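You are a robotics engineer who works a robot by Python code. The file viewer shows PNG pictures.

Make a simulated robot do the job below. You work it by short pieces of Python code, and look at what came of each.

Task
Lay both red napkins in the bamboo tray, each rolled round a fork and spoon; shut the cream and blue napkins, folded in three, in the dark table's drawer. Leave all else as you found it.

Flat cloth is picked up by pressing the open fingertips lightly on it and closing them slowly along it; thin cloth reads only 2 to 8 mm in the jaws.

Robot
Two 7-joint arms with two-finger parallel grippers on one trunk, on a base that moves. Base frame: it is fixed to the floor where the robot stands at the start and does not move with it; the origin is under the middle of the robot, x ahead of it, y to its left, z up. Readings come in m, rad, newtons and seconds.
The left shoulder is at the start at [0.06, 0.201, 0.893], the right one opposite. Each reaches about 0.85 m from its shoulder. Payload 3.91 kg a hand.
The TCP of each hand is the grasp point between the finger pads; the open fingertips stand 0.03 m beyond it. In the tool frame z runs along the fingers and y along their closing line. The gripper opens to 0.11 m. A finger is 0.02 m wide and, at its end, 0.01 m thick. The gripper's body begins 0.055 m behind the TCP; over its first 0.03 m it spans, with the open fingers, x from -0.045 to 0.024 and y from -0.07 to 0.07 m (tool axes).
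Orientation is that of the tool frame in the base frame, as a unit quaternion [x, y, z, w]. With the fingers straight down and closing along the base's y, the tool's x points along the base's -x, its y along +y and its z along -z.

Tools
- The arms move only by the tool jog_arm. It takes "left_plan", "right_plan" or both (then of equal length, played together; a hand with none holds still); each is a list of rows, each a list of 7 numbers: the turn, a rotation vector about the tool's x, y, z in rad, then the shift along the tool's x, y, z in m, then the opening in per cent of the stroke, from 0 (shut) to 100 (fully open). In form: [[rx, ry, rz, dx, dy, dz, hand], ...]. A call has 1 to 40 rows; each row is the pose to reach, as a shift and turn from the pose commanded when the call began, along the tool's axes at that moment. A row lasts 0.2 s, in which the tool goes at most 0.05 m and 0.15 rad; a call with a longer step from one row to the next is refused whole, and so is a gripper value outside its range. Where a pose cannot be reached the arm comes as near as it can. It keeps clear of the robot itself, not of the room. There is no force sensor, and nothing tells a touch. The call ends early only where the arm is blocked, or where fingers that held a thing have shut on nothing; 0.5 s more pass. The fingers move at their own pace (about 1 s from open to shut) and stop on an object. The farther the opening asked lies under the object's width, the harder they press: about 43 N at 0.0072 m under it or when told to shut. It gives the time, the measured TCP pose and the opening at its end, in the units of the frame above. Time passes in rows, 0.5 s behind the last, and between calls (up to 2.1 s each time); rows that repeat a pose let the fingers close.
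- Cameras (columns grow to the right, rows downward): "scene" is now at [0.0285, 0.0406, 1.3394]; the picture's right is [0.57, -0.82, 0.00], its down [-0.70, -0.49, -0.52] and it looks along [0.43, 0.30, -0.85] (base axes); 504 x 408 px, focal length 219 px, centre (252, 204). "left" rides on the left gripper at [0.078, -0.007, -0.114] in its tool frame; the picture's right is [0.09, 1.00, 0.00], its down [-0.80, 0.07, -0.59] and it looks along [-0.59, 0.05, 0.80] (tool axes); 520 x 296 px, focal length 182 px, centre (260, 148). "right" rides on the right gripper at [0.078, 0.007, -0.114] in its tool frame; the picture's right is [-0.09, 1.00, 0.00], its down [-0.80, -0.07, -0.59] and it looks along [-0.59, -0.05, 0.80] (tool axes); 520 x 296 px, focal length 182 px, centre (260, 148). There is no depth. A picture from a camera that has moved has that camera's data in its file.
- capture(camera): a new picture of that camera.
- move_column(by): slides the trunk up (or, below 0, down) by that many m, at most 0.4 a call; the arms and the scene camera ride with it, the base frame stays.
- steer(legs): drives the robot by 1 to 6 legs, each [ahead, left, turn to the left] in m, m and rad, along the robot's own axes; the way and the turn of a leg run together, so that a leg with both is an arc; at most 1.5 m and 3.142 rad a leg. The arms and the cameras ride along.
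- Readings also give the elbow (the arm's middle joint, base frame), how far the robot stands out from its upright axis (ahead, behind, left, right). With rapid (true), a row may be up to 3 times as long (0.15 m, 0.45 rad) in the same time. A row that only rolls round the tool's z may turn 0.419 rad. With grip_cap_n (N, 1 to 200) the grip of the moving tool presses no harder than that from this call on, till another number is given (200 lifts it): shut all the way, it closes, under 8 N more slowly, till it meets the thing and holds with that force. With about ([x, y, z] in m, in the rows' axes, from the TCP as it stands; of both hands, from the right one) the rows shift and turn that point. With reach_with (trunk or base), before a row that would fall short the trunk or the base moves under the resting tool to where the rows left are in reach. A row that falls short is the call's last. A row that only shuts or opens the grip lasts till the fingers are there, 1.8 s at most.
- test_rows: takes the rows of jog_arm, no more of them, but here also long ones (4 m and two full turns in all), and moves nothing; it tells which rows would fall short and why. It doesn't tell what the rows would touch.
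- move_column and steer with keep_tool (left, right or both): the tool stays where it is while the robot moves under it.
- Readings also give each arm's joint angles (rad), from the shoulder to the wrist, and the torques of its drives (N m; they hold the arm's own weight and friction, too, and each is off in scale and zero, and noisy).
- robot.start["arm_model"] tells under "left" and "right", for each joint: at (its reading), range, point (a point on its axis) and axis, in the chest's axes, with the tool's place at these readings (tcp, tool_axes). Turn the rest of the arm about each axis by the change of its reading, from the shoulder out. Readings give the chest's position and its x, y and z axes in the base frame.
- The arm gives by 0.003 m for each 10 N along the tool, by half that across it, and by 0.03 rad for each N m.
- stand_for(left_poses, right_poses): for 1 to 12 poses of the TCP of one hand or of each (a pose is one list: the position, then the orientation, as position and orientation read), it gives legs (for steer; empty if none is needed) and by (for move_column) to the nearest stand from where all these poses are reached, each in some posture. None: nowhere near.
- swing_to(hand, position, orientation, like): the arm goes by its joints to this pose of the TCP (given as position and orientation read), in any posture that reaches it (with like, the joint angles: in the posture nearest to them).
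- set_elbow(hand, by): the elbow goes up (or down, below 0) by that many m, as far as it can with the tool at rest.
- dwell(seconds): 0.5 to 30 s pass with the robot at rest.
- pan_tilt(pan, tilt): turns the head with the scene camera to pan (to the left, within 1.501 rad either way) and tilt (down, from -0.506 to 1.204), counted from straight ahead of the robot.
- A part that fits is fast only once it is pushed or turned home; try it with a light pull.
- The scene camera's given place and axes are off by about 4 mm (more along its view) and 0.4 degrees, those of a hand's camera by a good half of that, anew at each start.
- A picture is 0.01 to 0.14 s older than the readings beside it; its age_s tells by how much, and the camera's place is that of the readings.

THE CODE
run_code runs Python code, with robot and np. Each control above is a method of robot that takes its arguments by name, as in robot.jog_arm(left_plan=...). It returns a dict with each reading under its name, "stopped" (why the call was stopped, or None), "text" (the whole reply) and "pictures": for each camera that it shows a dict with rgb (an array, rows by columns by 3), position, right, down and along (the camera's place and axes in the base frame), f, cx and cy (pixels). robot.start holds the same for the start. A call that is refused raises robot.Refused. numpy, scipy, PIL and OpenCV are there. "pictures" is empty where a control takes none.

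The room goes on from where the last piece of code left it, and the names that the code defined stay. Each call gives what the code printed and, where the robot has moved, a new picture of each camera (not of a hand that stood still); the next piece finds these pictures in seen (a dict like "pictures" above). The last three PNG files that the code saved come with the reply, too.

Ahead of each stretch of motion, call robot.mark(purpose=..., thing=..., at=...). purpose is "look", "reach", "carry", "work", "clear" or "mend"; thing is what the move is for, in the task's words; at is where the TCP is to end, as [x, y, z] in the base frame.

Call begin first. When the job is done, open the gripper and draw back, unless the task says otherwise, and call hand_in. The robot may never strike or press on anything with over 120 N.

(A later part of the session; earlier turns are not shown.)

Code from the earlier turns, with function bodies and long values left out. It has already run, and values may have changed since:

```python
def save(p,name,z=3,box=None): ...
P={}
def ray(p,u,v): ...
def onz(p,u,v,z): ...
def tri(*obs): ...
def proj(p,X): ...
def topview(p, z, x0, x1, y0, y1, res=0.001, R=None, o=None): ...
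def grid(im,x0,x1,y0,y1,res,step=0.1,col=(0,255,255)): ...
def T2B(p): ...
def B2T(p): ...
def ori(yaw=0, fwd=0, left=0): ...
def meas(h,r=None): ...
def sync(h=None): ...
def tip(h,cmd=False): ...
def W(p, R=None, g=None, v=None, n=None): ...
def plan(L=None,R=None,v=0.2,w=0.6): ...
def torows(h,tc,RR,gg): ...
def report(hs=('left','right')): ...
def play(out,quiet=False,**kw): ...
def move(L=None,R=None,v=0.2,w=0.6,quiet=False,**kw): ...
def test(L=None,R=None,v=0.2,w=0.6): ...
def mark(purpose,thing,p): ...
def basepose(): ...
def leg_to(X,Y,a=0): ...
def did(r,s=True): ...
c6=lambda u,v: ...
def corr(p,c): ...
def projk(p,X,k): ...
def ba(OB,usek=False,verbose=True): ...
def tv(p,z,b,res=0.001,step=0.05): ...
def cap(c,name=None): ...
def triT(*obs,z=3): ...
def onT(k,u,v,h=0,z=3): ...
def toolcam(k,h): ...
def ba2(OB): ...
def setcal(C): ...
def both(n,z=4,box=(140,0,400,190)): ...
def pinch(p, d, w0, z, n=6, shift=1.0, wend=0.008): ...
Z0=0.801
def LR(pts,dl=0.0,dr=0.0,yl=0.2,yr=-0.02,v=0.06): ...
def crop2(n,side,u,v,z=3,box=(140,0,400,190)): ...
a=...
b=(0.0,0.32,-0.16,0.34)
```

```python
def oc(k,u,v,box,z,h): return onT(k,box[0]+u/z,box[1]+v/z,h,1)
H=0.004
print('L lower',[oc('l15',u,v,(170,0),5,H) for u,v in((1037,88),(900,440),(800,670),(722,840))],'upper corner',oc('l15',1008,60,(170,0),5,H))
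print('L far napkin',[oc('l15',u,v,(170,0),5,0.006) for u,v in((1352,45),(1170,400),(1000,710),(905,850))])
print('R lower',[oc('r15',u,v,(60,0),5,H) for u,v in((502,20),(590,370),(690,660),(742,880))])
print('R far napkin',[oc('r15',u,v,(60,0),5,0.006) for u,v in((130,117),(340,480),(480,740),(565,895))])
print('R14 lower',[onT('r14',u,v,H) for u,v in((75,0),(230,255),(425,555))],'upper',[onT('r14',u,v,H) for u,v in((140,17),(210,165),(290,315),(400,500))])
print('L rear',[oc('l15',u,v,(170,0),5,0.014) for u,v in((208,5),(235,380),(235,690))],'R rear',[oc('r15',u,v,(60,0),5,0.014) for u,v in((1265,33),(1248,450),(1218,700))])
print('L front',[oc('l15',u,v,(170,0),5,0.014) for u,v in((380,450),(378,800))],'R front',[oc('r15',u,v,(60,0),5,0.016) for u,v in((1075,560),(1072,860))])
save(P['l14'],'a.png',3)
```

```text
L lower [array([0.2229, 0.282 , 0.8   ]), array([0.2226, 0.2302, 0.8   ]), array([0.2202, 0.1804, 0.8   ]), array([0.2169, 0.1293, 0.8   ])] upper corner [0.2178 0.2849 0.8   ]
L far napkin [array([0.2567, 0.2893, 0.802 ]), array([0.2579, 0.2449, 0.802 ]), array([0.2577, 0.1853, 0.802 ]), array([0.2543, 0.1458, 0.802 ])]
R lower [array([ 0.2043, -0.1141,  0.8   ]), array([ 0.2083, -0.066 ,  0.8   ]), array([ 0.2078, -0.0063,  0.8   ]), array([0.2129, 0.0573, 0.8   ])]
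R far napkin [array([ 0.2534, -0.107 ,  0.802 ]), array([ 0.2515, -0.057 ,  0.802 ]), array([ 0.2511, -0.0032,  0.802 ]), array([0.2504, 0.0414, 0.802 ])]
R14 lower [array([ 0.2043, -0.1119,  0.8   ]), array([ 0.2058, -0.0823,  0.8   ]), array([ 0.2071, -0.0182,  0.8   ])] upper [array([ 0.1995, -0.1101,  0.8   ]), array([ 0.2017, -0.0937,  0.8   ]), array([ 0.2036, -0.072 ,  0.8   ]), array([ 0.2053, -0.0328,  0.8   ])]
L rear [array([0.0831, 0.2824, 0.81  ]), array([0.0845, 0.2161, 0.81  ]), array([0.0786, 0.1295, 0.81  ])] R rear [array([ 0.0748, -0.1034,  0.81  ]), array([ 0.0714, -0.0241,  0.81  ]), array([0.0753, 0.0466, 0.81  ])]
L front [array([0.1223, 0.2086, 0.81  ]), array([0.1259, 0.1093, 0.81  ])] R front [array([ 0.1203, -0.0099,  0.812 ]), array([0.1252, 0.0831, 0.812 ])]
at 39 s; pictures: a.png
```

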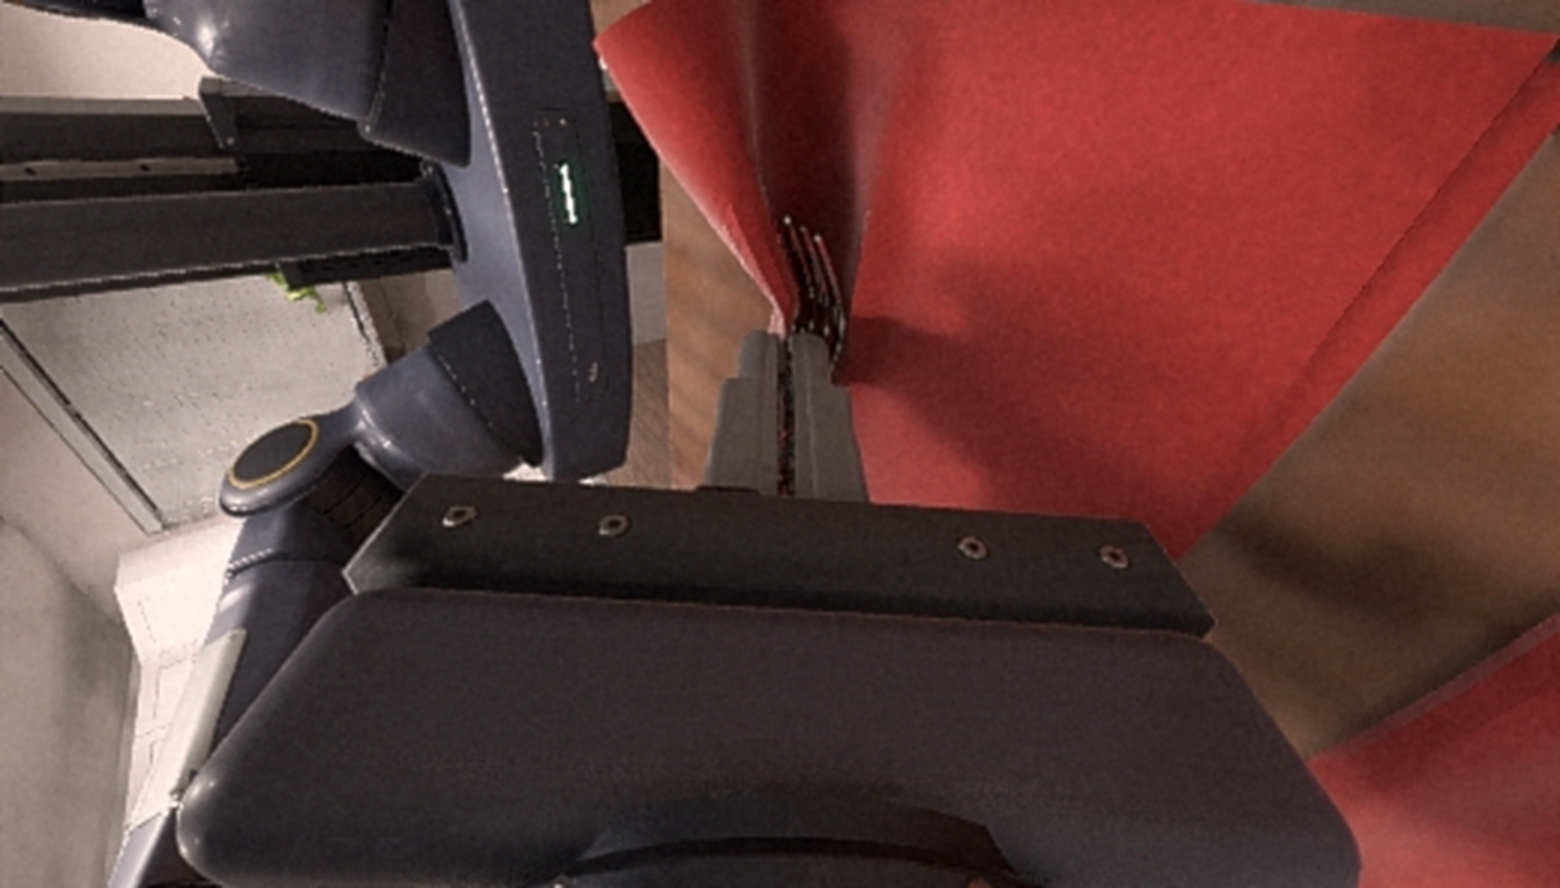

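```python
sync()
mark('reach','red napkin',[0.211,0.215,0.799])
zc=0.7988
move(L=[W([0.211,0.215,0.817],ori(-90,-4),0.026,v=0.12),W([0.211,0.215,zc],v=0.04)],R=[W([0.1965,-0.04,0.817],ori(90,-4),0.026,v=0.12),W([0.1965,-0.04,zc],v=0.04)])
both('16',4,(170,40,350,180))
```

```text
left tip [0.2113 0.2152 0.8012] err mm [-0.1  0.3  2.4] deg [-0.2 -0.6  0. ] w 0.0252 q [-0.215, 0.96, 0.003, 1.26, -0.372, 1.089, -1.138] tq [-6.61, -13.64, 1.4, -3.51, -0.18, -0.24, 0.13] elb [-0.02  0.33  1.2 ]
right tip [ 0.1974 -0.0393  0.8018] err mm [0.7 0.6 3. ] deg [ 0.2 -0.3  0.3] w 0.025 q [0.04, 0.883, 0.25, 1.361, -0.595, 1.112, -1.114] tq [-4.46, -11.11, 2.53, -3.27, -0.15, 0.11, 0.24] elb [-0.03 -0.16  1.19]
t 41.2 stopped None chest [-0.348  0.121  0.993]
at 41 s; pictures: scene, right, left, a.png
```

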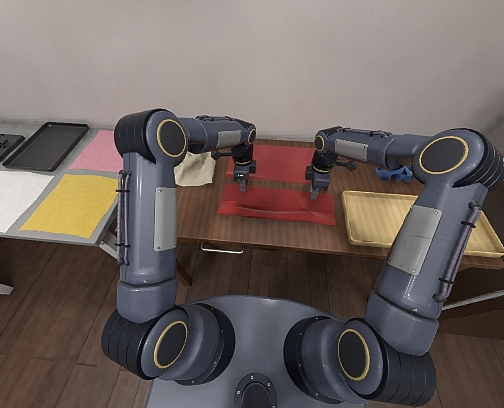

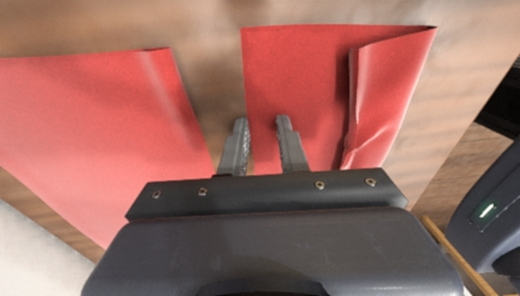

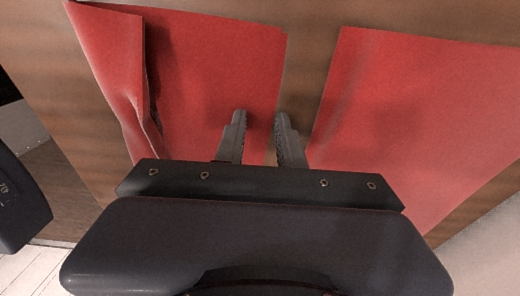

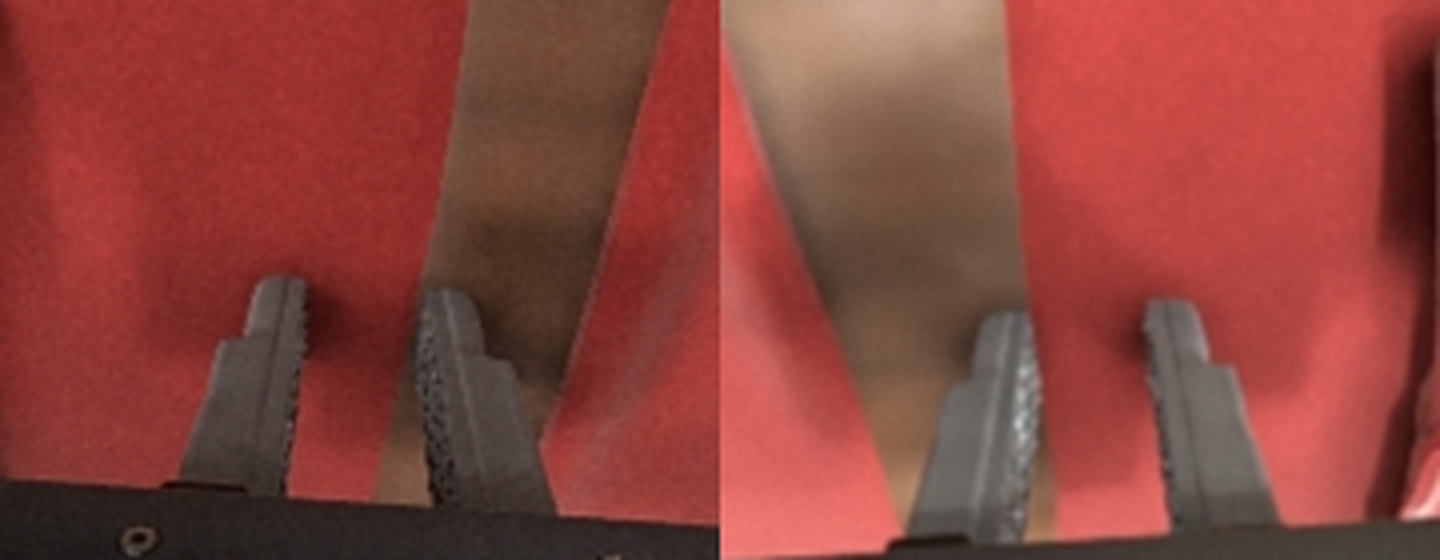

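```python
mark('work','red napkin',[0.202,0.215,0.80])
zc=0.7993
move(L=[W([0.211,0.215,zc],ori(-90,-1.5))]+pinch([0.211,0.215,0],[-1,0,0],0.0255,zc,5),R=[W([0.196,-0.04,zc],ori(90,-1.5))]+pinch([0.196,-0.04,0],[-1,0,0],0.0255,zc,5))
both('17',4,(170,10,350,180))
```

```text
left tip [0.2019 0.2152 0.8012] err mm [-0.4  0.2  1.9] deg [-0.1 -0.2  0. ] w 0.0022 q [-0.229, 0.916, -0.007, 1.349, -0.389, 1.016, -1.107] tq [-5.75, -13.99, 1.52, -3.45, -0.16, 0.11, 0.08] elb [-0.03  0.33  1.21]
right tip [ 0.1889 -0.0391  0.8012] err mm [1.4 0.7 1.9] deg [ 0.3 -0.6  0.2] w 0.002 q [0.038, 0.834, 0.241, 1.457, -0.62, 1.023, -1.075] tq [-4.41, -11.48, 2.93, -3.93, -0.16, 0.33, 0.17] elb [-0.04 -0.17  1.2 ]
t 43.6 stopped None chest [-0.348  0.121  0.993]
at 44 s; pictures: scene, right, left, a.png
```

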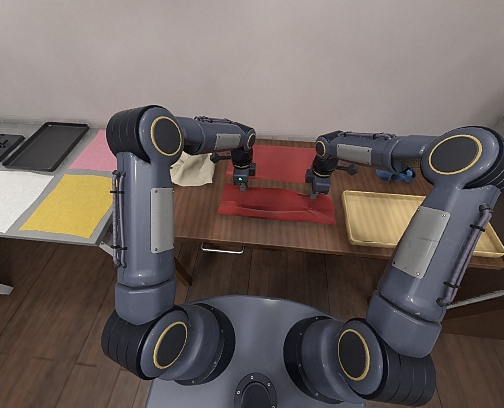

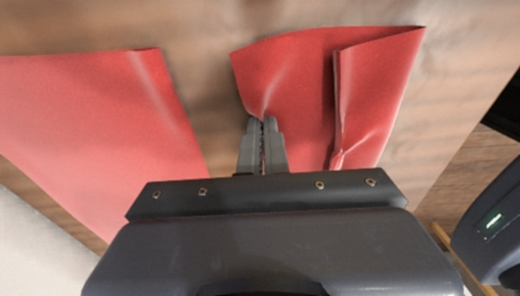

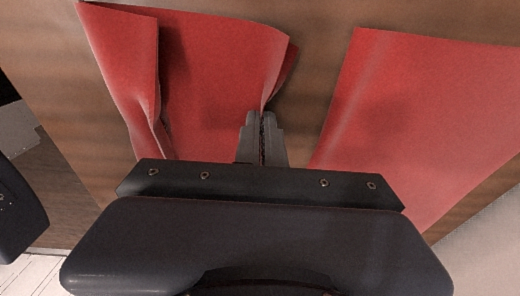

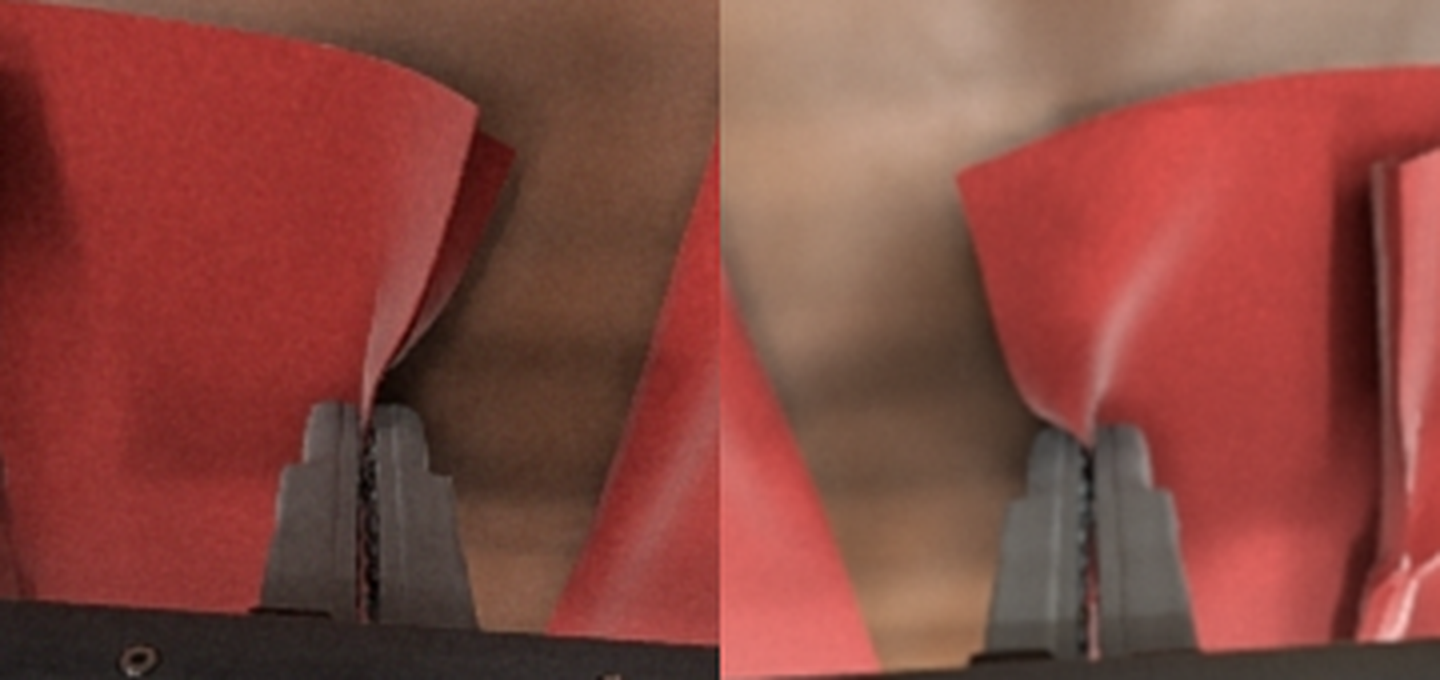

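```python
Lw=[W([0.192,0.215,Z0+0.026],ori(-90,5),v=0.08),W([0.16,0.215,Z0+0.06],ori(-90,18),v=0.08),W([0.12,0.215,Z0+0.068],ori(-90,30),v=0.08),W([0.09,0.215,Z0+0.056],ori(-90,40),v=0.06)]
Rw=[W([0.18,-0.04,Z0+0.022],ori(90,5),v=0.08),W([0.153,-0.041,Z0+0.052],ori(90,18),v=0.08),W([0.118,-0.041,Z0+0.06],ori(90,30),v=0.08),W([0.091,-0.041,Z0+0.05],ori(90,40),v=0.06)]
test(L=Lw+[W([0.06,0.215,Z0+0.02],ori(-90,48))],R=Rw+[W([0.06,-0.041,Z0+0.02],ori(90,48))])
mark('work','red napkin',[0.09,0.215,Z0+0.056])
move(L=Lw,R=Rw)
both('18',4,(170,0,350,180));save(P['s18'],'b.png',8,(190,150,370,260))
```

```text
13 rows: every row is in reach
left tip [0.0902 0.2145 0.8571] err mm [ 0.1 -0.8  0. ] deg [ 0.4 -0.3  0.2] w 0.0022 q [-1.478, 1.045, -1.278, 2.339, -1.073, -0.344, 0.127] tq [-1.77, -7.58, -3.38, -2.32, 0.12, 0.36, 0.06] elb [-0.26  0.11  1.25]
right tip [ 0.0909 -0.0412  0.85  ] err mm [ 0.  -0.3 -1. ] deg [0.  0.2 0.1] w 0.002 q [-0.258, 0.379, -0.044, 2.4, -2.197, 0.489, 0.639] tq [-2.56, -7.28, 1.86, -4.39, -0.36, 0.83, 0.16] elb [-0.17 -0.16  1.3 ]
t 47.0 stopped None chest [-0.349  0.121  0.992]
at 47 s; pictures: scene, right, left, a.png, b.png
```

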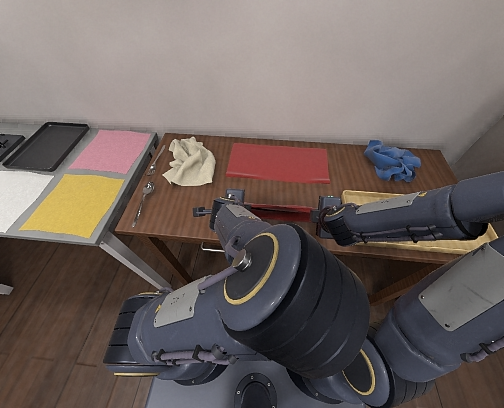

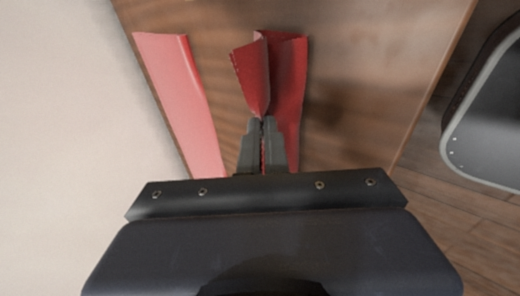

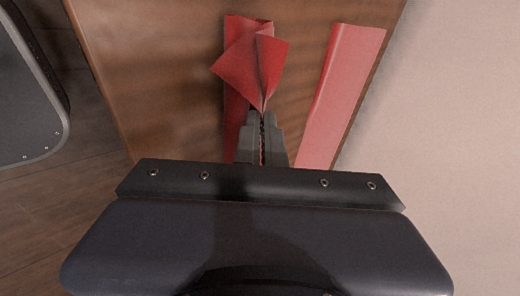

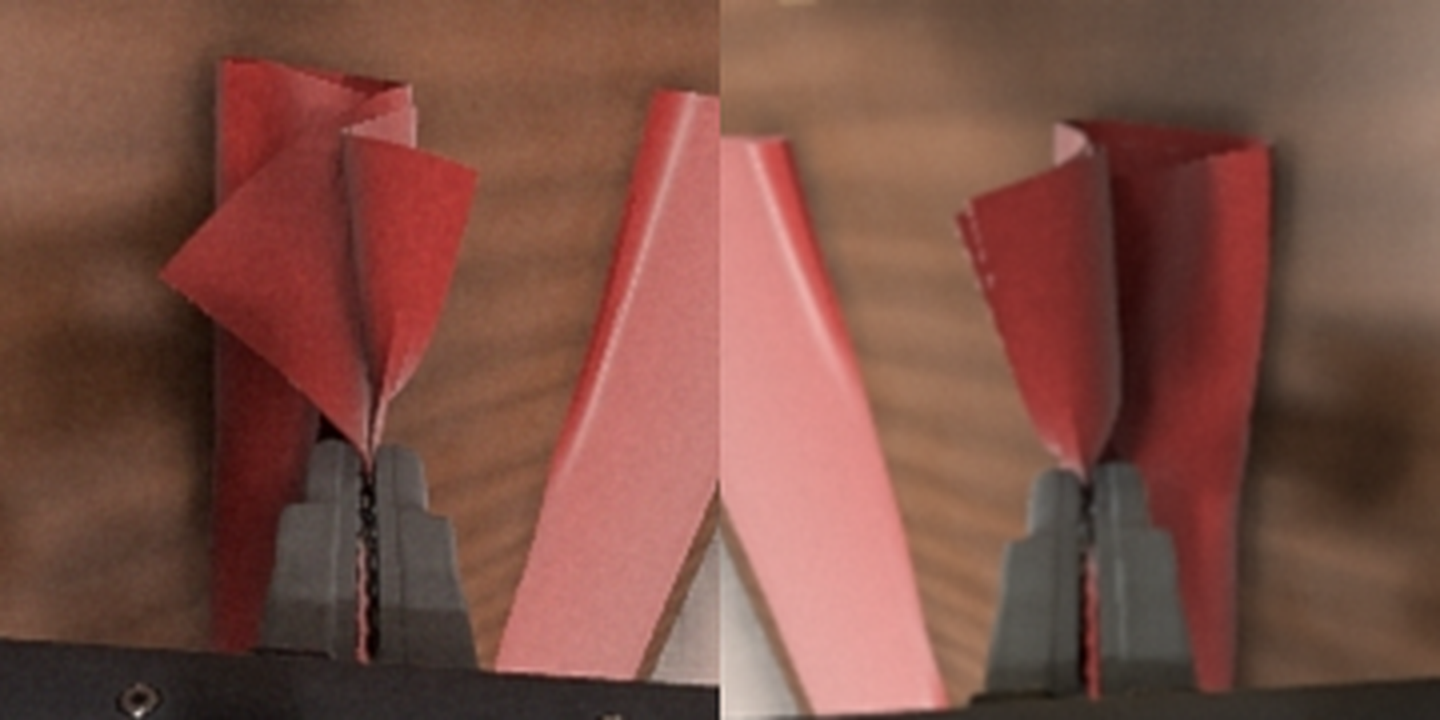

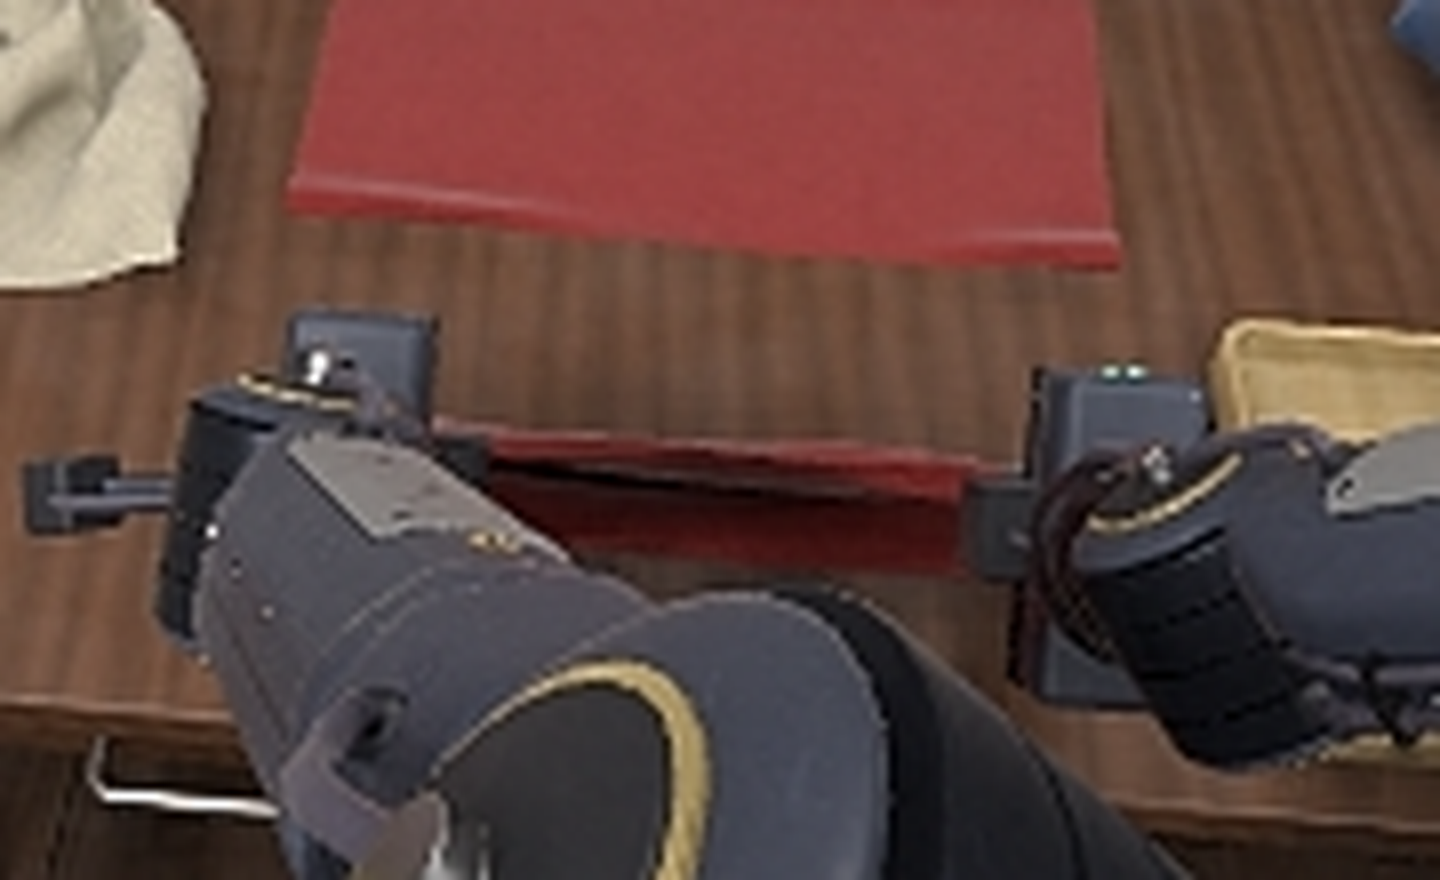

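```python
Lw=[W([0.072,0.215,Z0+0.042],ori(-90,44),v=0.06),W([0.060,0.215,Z0+0.024],ori(-90,48),v=0.05)]
Rw=[W([0.075,-0.041,Z0+0.04],ori(90,44),v=0.06),W([0.061,-0.041,Z0+0.024],ori(90,48),v=0.05)]
test(L=Lw,R=Rw)
mark('work','red napkin',[0.06,0.215,Z0+0.024])
move(L=Lw,R=Rw)
both('19',4,(170,0,350,180));save(P['s19'],'b.png',8,(190,150,370,260))
```

```text
5 rows: every row is in reach
left tip [0.0605 0.2151 0.8251] err mm [ 0.4 -0.1 -0.1] deg [ 0.4 -0.4 -0. ] w 0.0022 q [-1.595, 1.457, -1.257, 2.508, -0.559, -0.668, -0.005] tq [-0.72, -9.2, -4.38, 0.19, 0.38, 0.37, 0.07] elb [-0.3   0.02  1.14]
right tip [ 0.061  -0.0409  0.8241] err mm [-0.   0.1 -1. ] deg [-0.1 -0.1  0. ] w 0.002 q [-0.126, 0.553, 0.077, 2.583, -2.625, 0.908, 1.061] tq [-2.65, -7.92, 1.62, -2.3, -0.15, 1.06, 0.12] elb [-0.12 -0.16  1.27]
t 48.5 stopped None chest [-0.349  0.121  0.992]
at 49 s; pictures: scene, right, left, a.png, b.png
```

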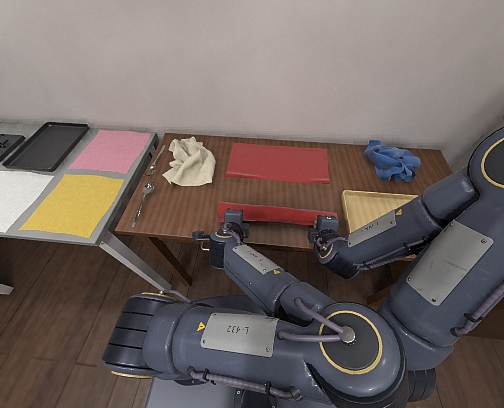

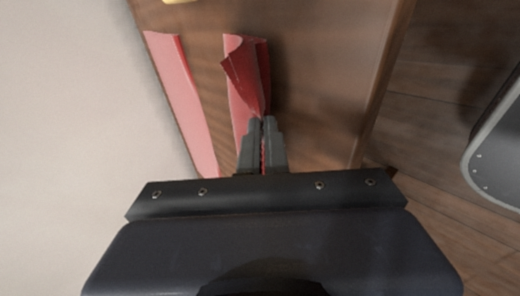

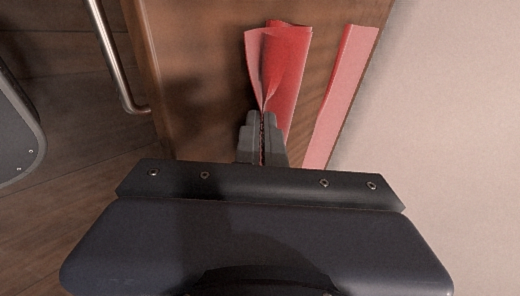

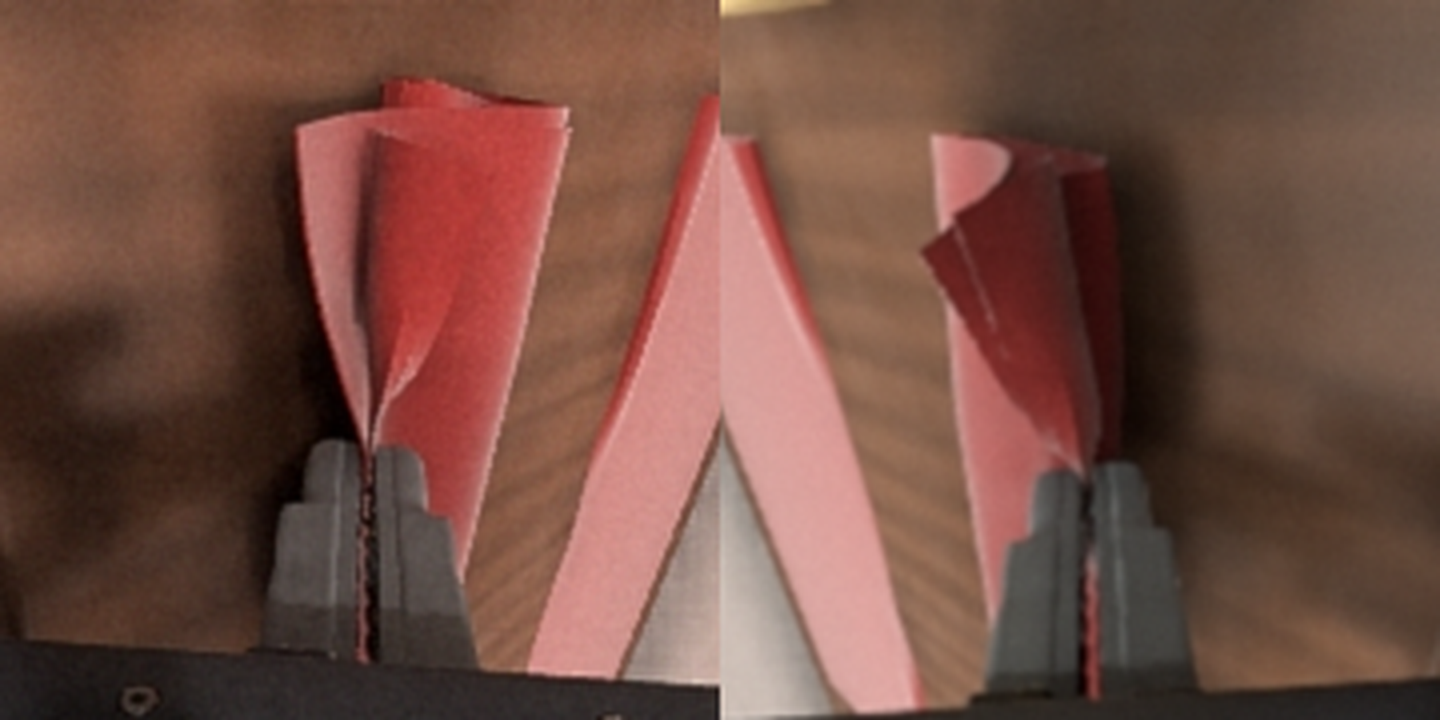

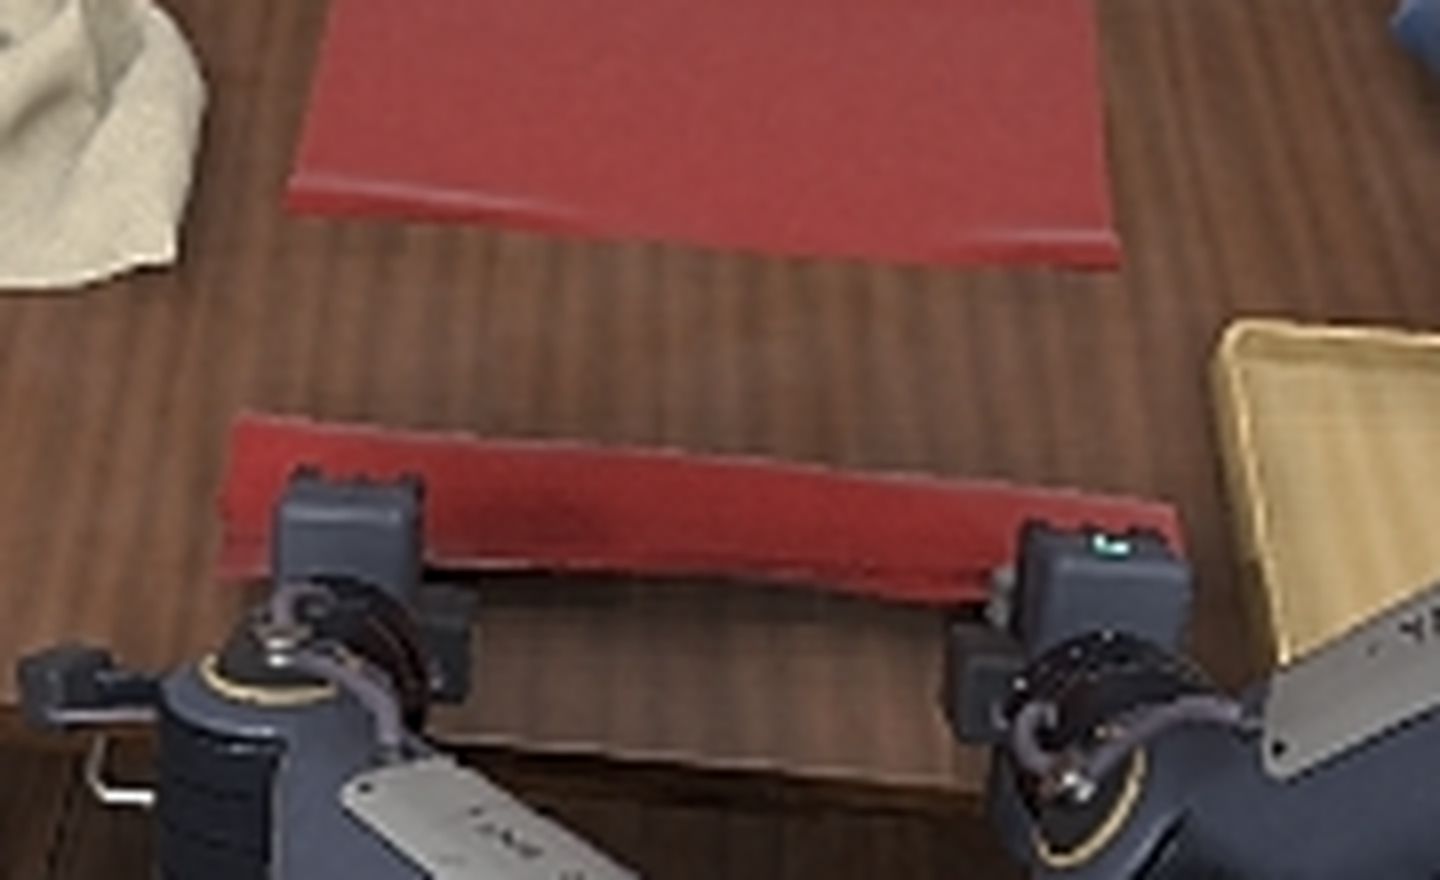

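```python
Lw=[W([0.062,0.215,Z0+0.0125],ori(-90,46),v=0.04),W(None,g=0.014,n=2),W([0.038,0.215,Z0+0.018],ori(-90,30),0.02,v=0.06),W([0.045,0.21,Z0+0.06],ori(-90,8),0.05,v=0.12),W([0.08,0.2,Z0+0.075],ori(-90,0),0.075,v=0.12)]
Rw=[W([0.063,-0.041,Z0+0.0125],ori(90,46),v=0.04),W(None,g=0.014,n=2),W([0.038,-0.041,Z0+0.018],ori(90,30),0.02,v=0.06),W([0.045,-0.035,Z0+0.06],ori(90,8),0.05,v=0.12),W([0.08,-0.02,Z0+0.075],ori(90,0),0.075,v=0.12)]
t=test(L=Lw,R=Rw);print(t.keys())
mark('clear','red napkin',[0.08,0.2,Z0+0.075])
move(L=Lw,R=Rw)
both('20',4,(170,0,350,180));save(P['s20'],'b.png',8,(190,150,370,260))
```

```text
13 rows: every row is in reach
dict_keys(['stopped', 'text', 'every row is in reach', 'pictures'])
left tip [0.0794 0.2004 0.8759] err mm [-0.6  0.4 -0.1] deg [-0.2  0.   0. ] w 0.0752 q [-0.382, 0.543, 0.016, 1.801, -0.4, 0.974, -0.913] tq [-4.92, -10.38, 1.73, -4.17, -0.15, -0.19, 0.11] elb [-0.13  0.36  1.29]
right tip [ 0.0791 -0.0194  0.8754] err mm [-0.8  0.4 -0.6] deg [ 0.3  0.1 -0.1] w 0.0751 q [-0.154, 0.468, 0.136, 1.848, -0.478, 0.984, -0.997] tq [-4.2, -9.87, 3.2, -5.83, -0.25, -0.04, 0.24] elb [-0.14 -0.16  1.28]
t 54.6 stopped None chest [-0.348  0.121  0.992]
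at 55 s; pictures: scene, right, left, a.png, b.png
```

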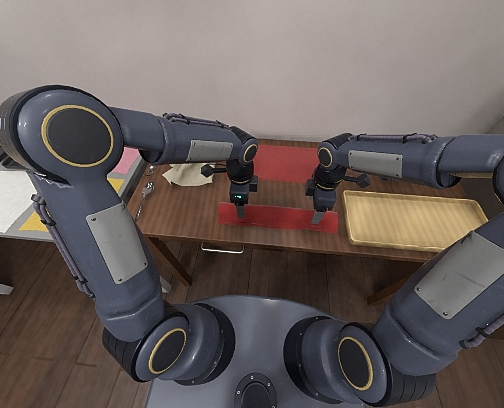

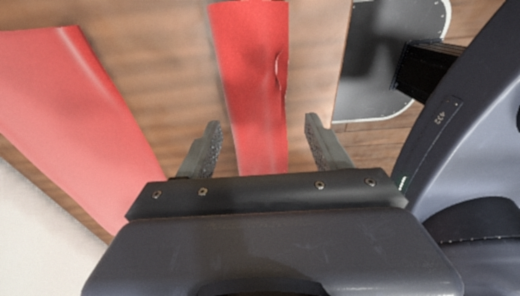

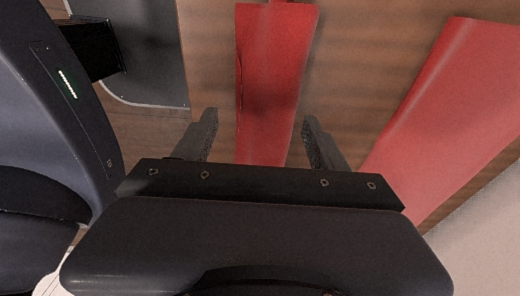

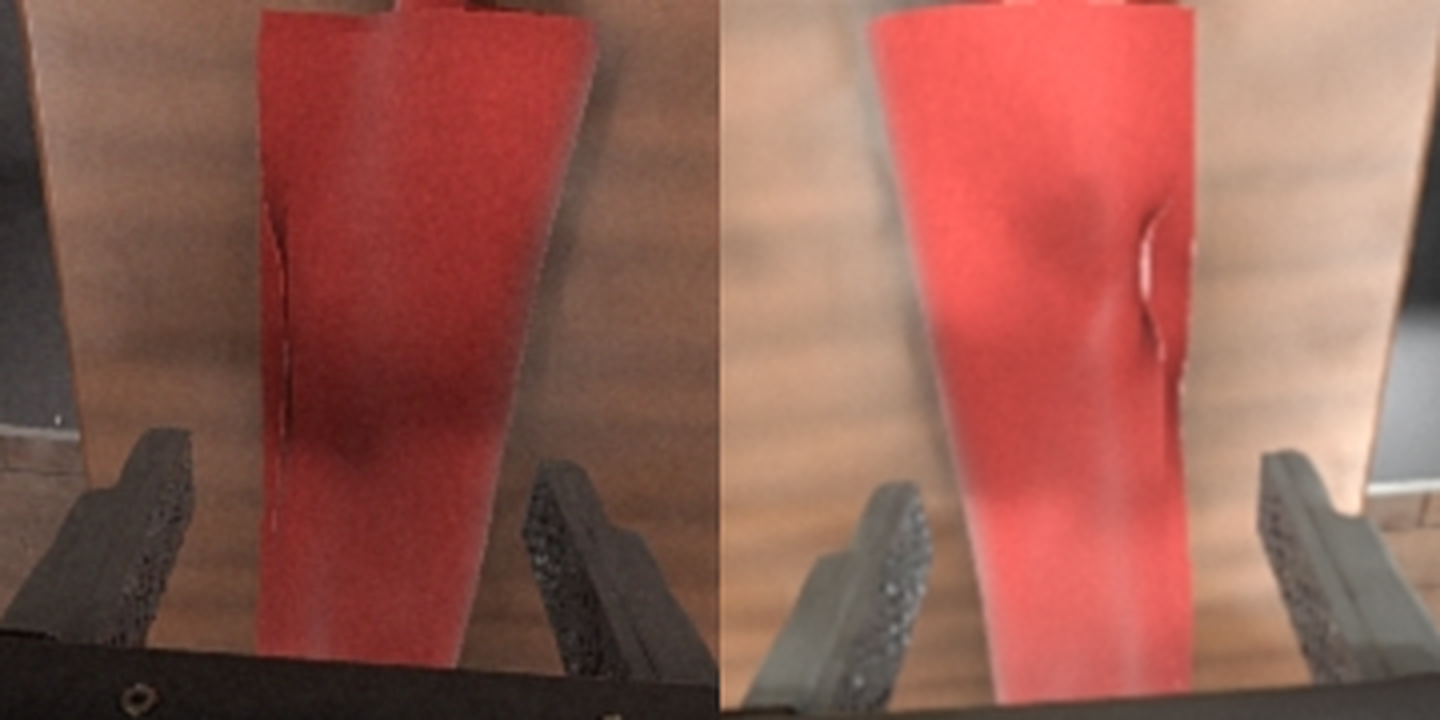

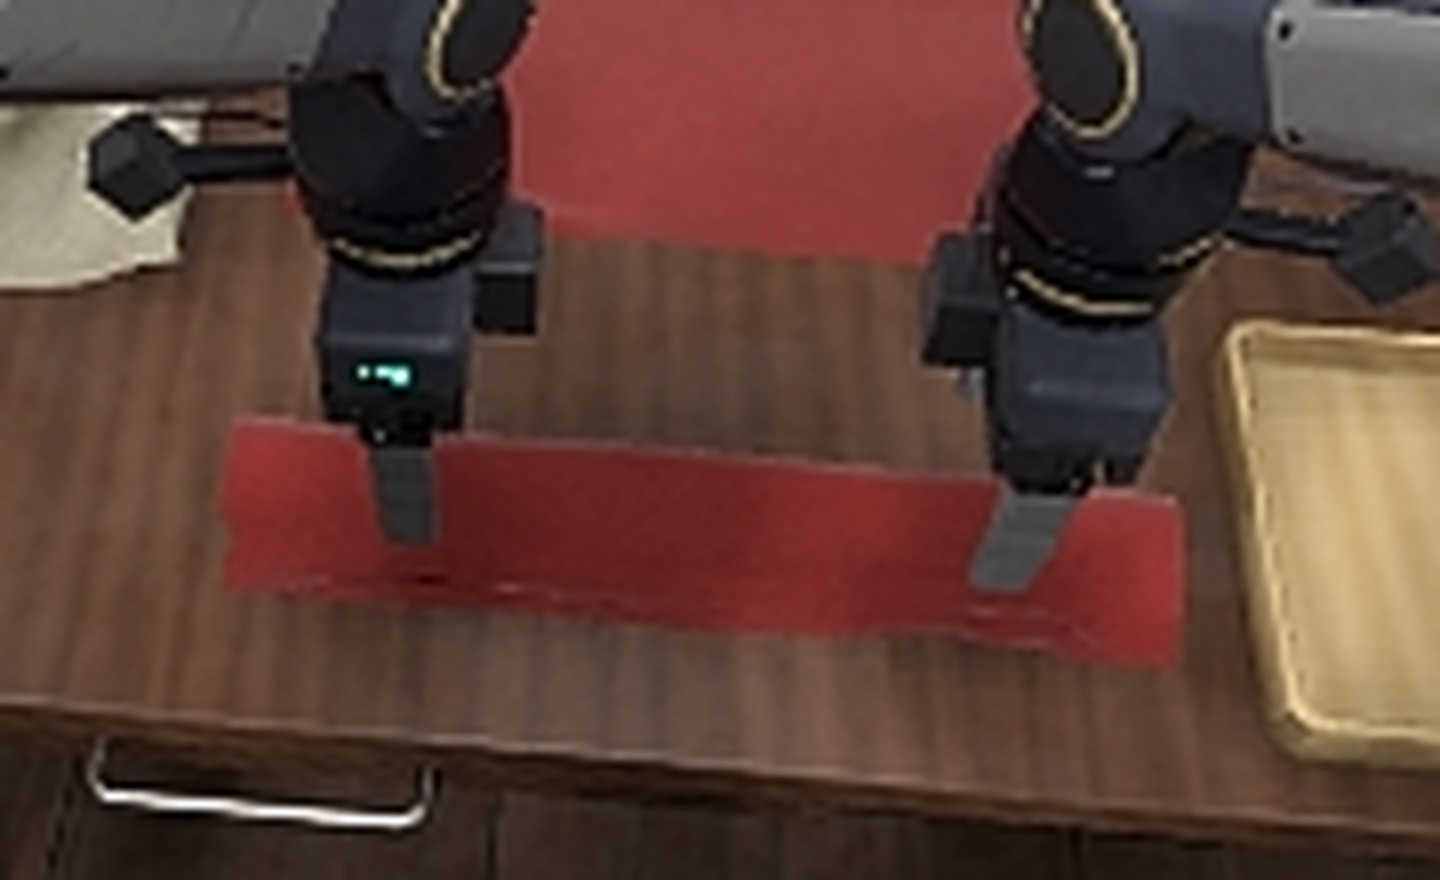

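```python
ZT=0.7995
bx=(170,0)
print('L tail end',[oc('l20',u,v,bx,4,0.002) for u,v in((260,15),(262,400),(256,640))],'front',[oc('l20',u,v,bx,4,0.014) for u,v in((598,25),(522,350),(458,660))],'inner rear',oc('l20',395,5,bx,4,0.008))
print('R tail end',[oc('r20',u-720,v,bx,4,0.002) for u,v in((1195,8),(1185,400),(1192,690))],'front',[oc('r20',u-720,v,bx,4,0.014) for u,v in((868,22),(940,370),(997,700))],'inner rear',oc('r20',1125-720,3,bx,4,0.008))
print('fridge foot',B2T(onz(P['r3'],228/3,130/3,0)),B2T(onz(P['r0'],372/3,342/3,0)),B2T(onz(P['s0'],1310/3,985/3,0)))
print('table leg',B2T(onz(P['r3'],388/3,200/3,0)))
print('tray corner NL',triT(('r3',170,460),('s3',1058,722)),'FL',triT(('r3',360,672),('s1',713,533),('s0',1222,473)))
save(P['s20'],'a.png',8,(330,160,504,270));save(P['r3'],'b.png',6,(0,120,160,250))
b=(-0.03,0.3,-0.7,-0.1)
tv(P['s4'],0.825,b,0.0005).save('c.png')
```

```text
L tail end [array([0.0483, 0.2819, 0.8015]), array([0.0491, 0.1868, 0.8015]), array([0.0471, 0.087 , 0.8015])] front [array([0.1251, 0.2863, 0.8135]), array([0.124 , 0.213 , 0.8135]), array([0.1254, 0.0941, 0.8135])] inner rear [0.0796 0.2861 0.8075]
R tail end [array([ 0.0459, -0.1068,  0.8015]), array([ 0.0486, -0.0115,  0.8015]), array([0.0463, 0.1139, 0.8015])] front [array([ 0.1197, -0.1105,  0.8135]), array([ 0.1198, -0.0318,  0.8135]), array([0.1244, 0.1003, 0.8135])] inner rear [ 0.0624 -0.1089  0.8075]
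fridge foot [-0.0995 -0.7454  0.    ] [-0.0894 -0.7464  0.    ] [-0.0899 -0.7377  0.    ]
table leg [ 0.0293 -0.5362  0.    ]
tray corner NL (array([ 0.0135, -0.1437,  0.8199]), [0.0, 0.0]) FL (array([ 0.2036, -0.1481,  0.8236]), [0.0019, 0.0021, 0.0002])
at 55 s; pictures: a.png, b.png, c.png
```

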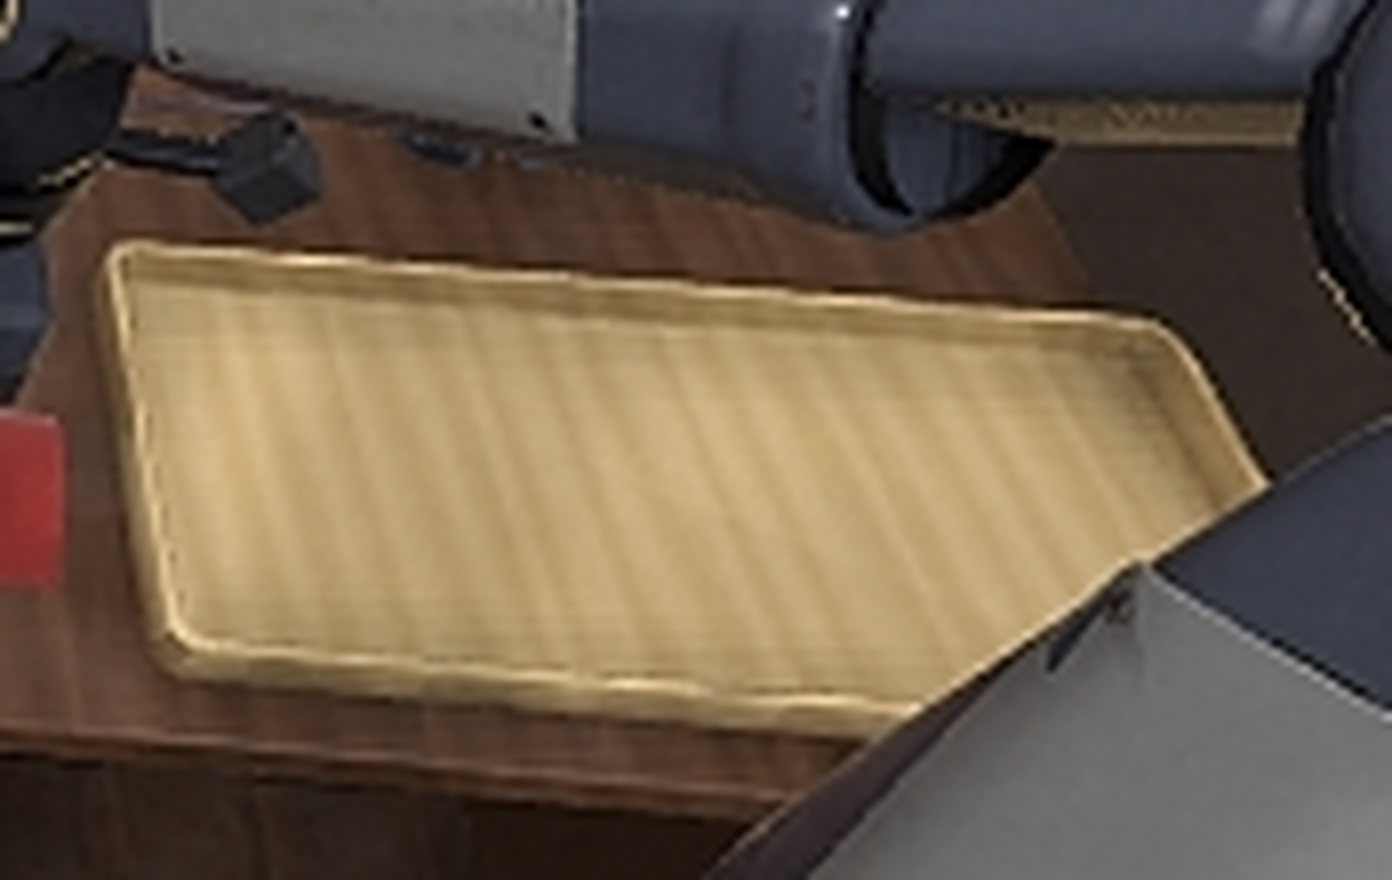

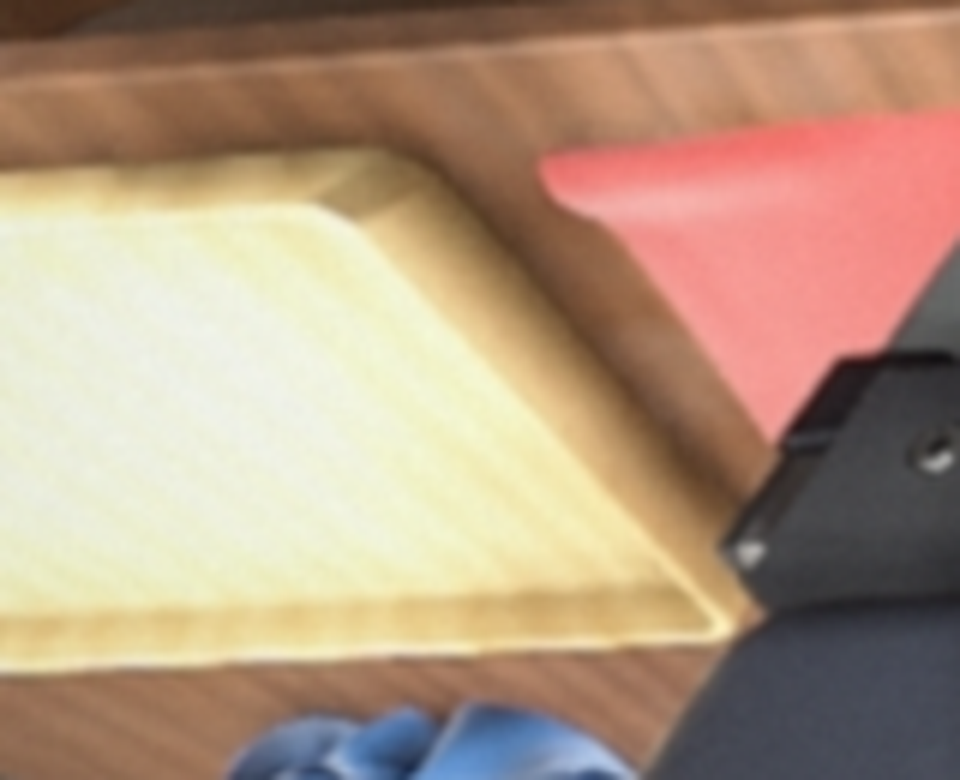

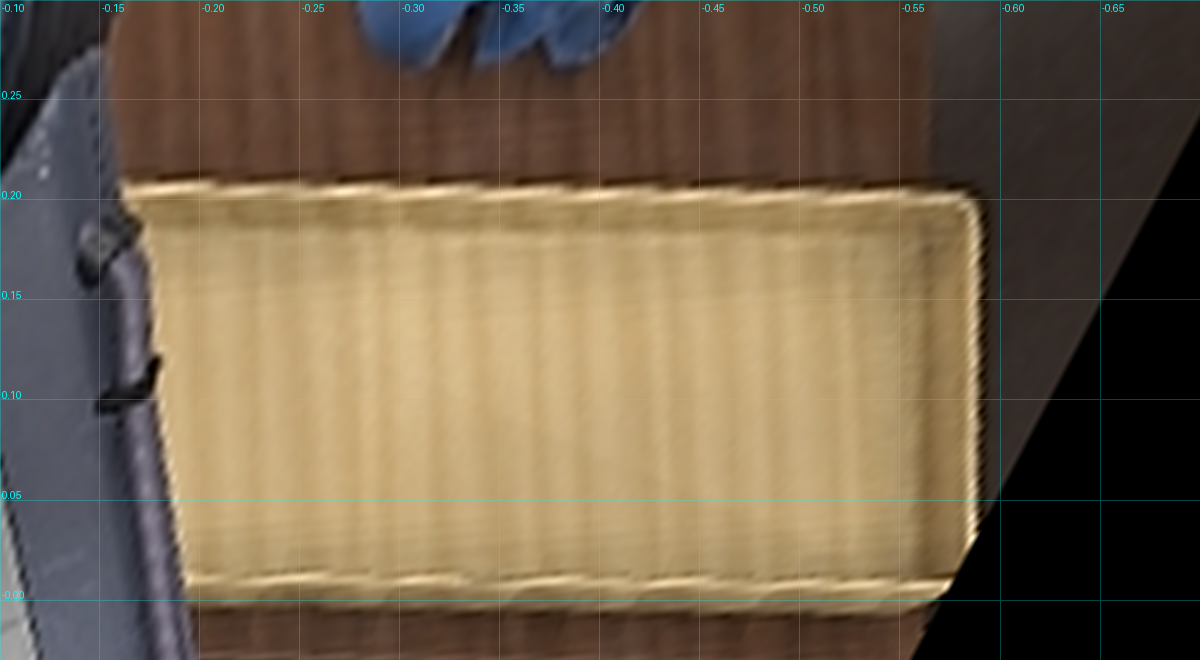

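```python
sync()
mark('reach','red napkin',[0.103,0.2,ZT+0.005])
move(L=[W([0.101,0.2,ZT+0.035],ori(-90),0.078,v=0.12),W([0.101,0.2,ZT+0.0045],v=0.08)],R=[W([0.096,-0.017,ZT+0.035],ori(90),0.078,v=0.12),W([0.096,-0.017,ZT+0.0055],v=0.08)],quiet=True)
move(L=[W(None,g=0.02,n=6),W(None,n=2)],R=[W(None,g=0.03,n=6),W(None,n=2)],grip_cap_n=8)
both('21',4,(170,0,350,180));save(P['s21'],'b.png',8,(190,150,370,260))
```

```text
left tip [0.102  0.2003 0.8066] err mm [0.7 0.2 2.6] deg [ 0.1 -0.6 -0.2] w 0.0203 q [-0.34, 0.714, -0.019, 1.782, -0.457, 0.803, -0.899] tq [-4.16, -9.6, 1.3, -3.12, -0.16, -0.09, 0.1] elb [-0.08  0.34  1.26]
right tip [ 0.0973 -0.0179  0.8051] err mm [ 1.2 -0.7  0.1] deg [-0.4 -0.3 -0.1] w 0.0421 q [-0.141, 0.644, 0.079, 1.843, -0.565, 0.81, -0.942] tq [-4.42, -11.03, 3.34, -5.2, -0.19, 0.17, 0.15] elb [-0.09 -0.15  1.26]
t 66.2 stopped None chest [-0.348  0.121  0.992]
at 66 s; pictures: scene, right, left, a.png, b.png
```

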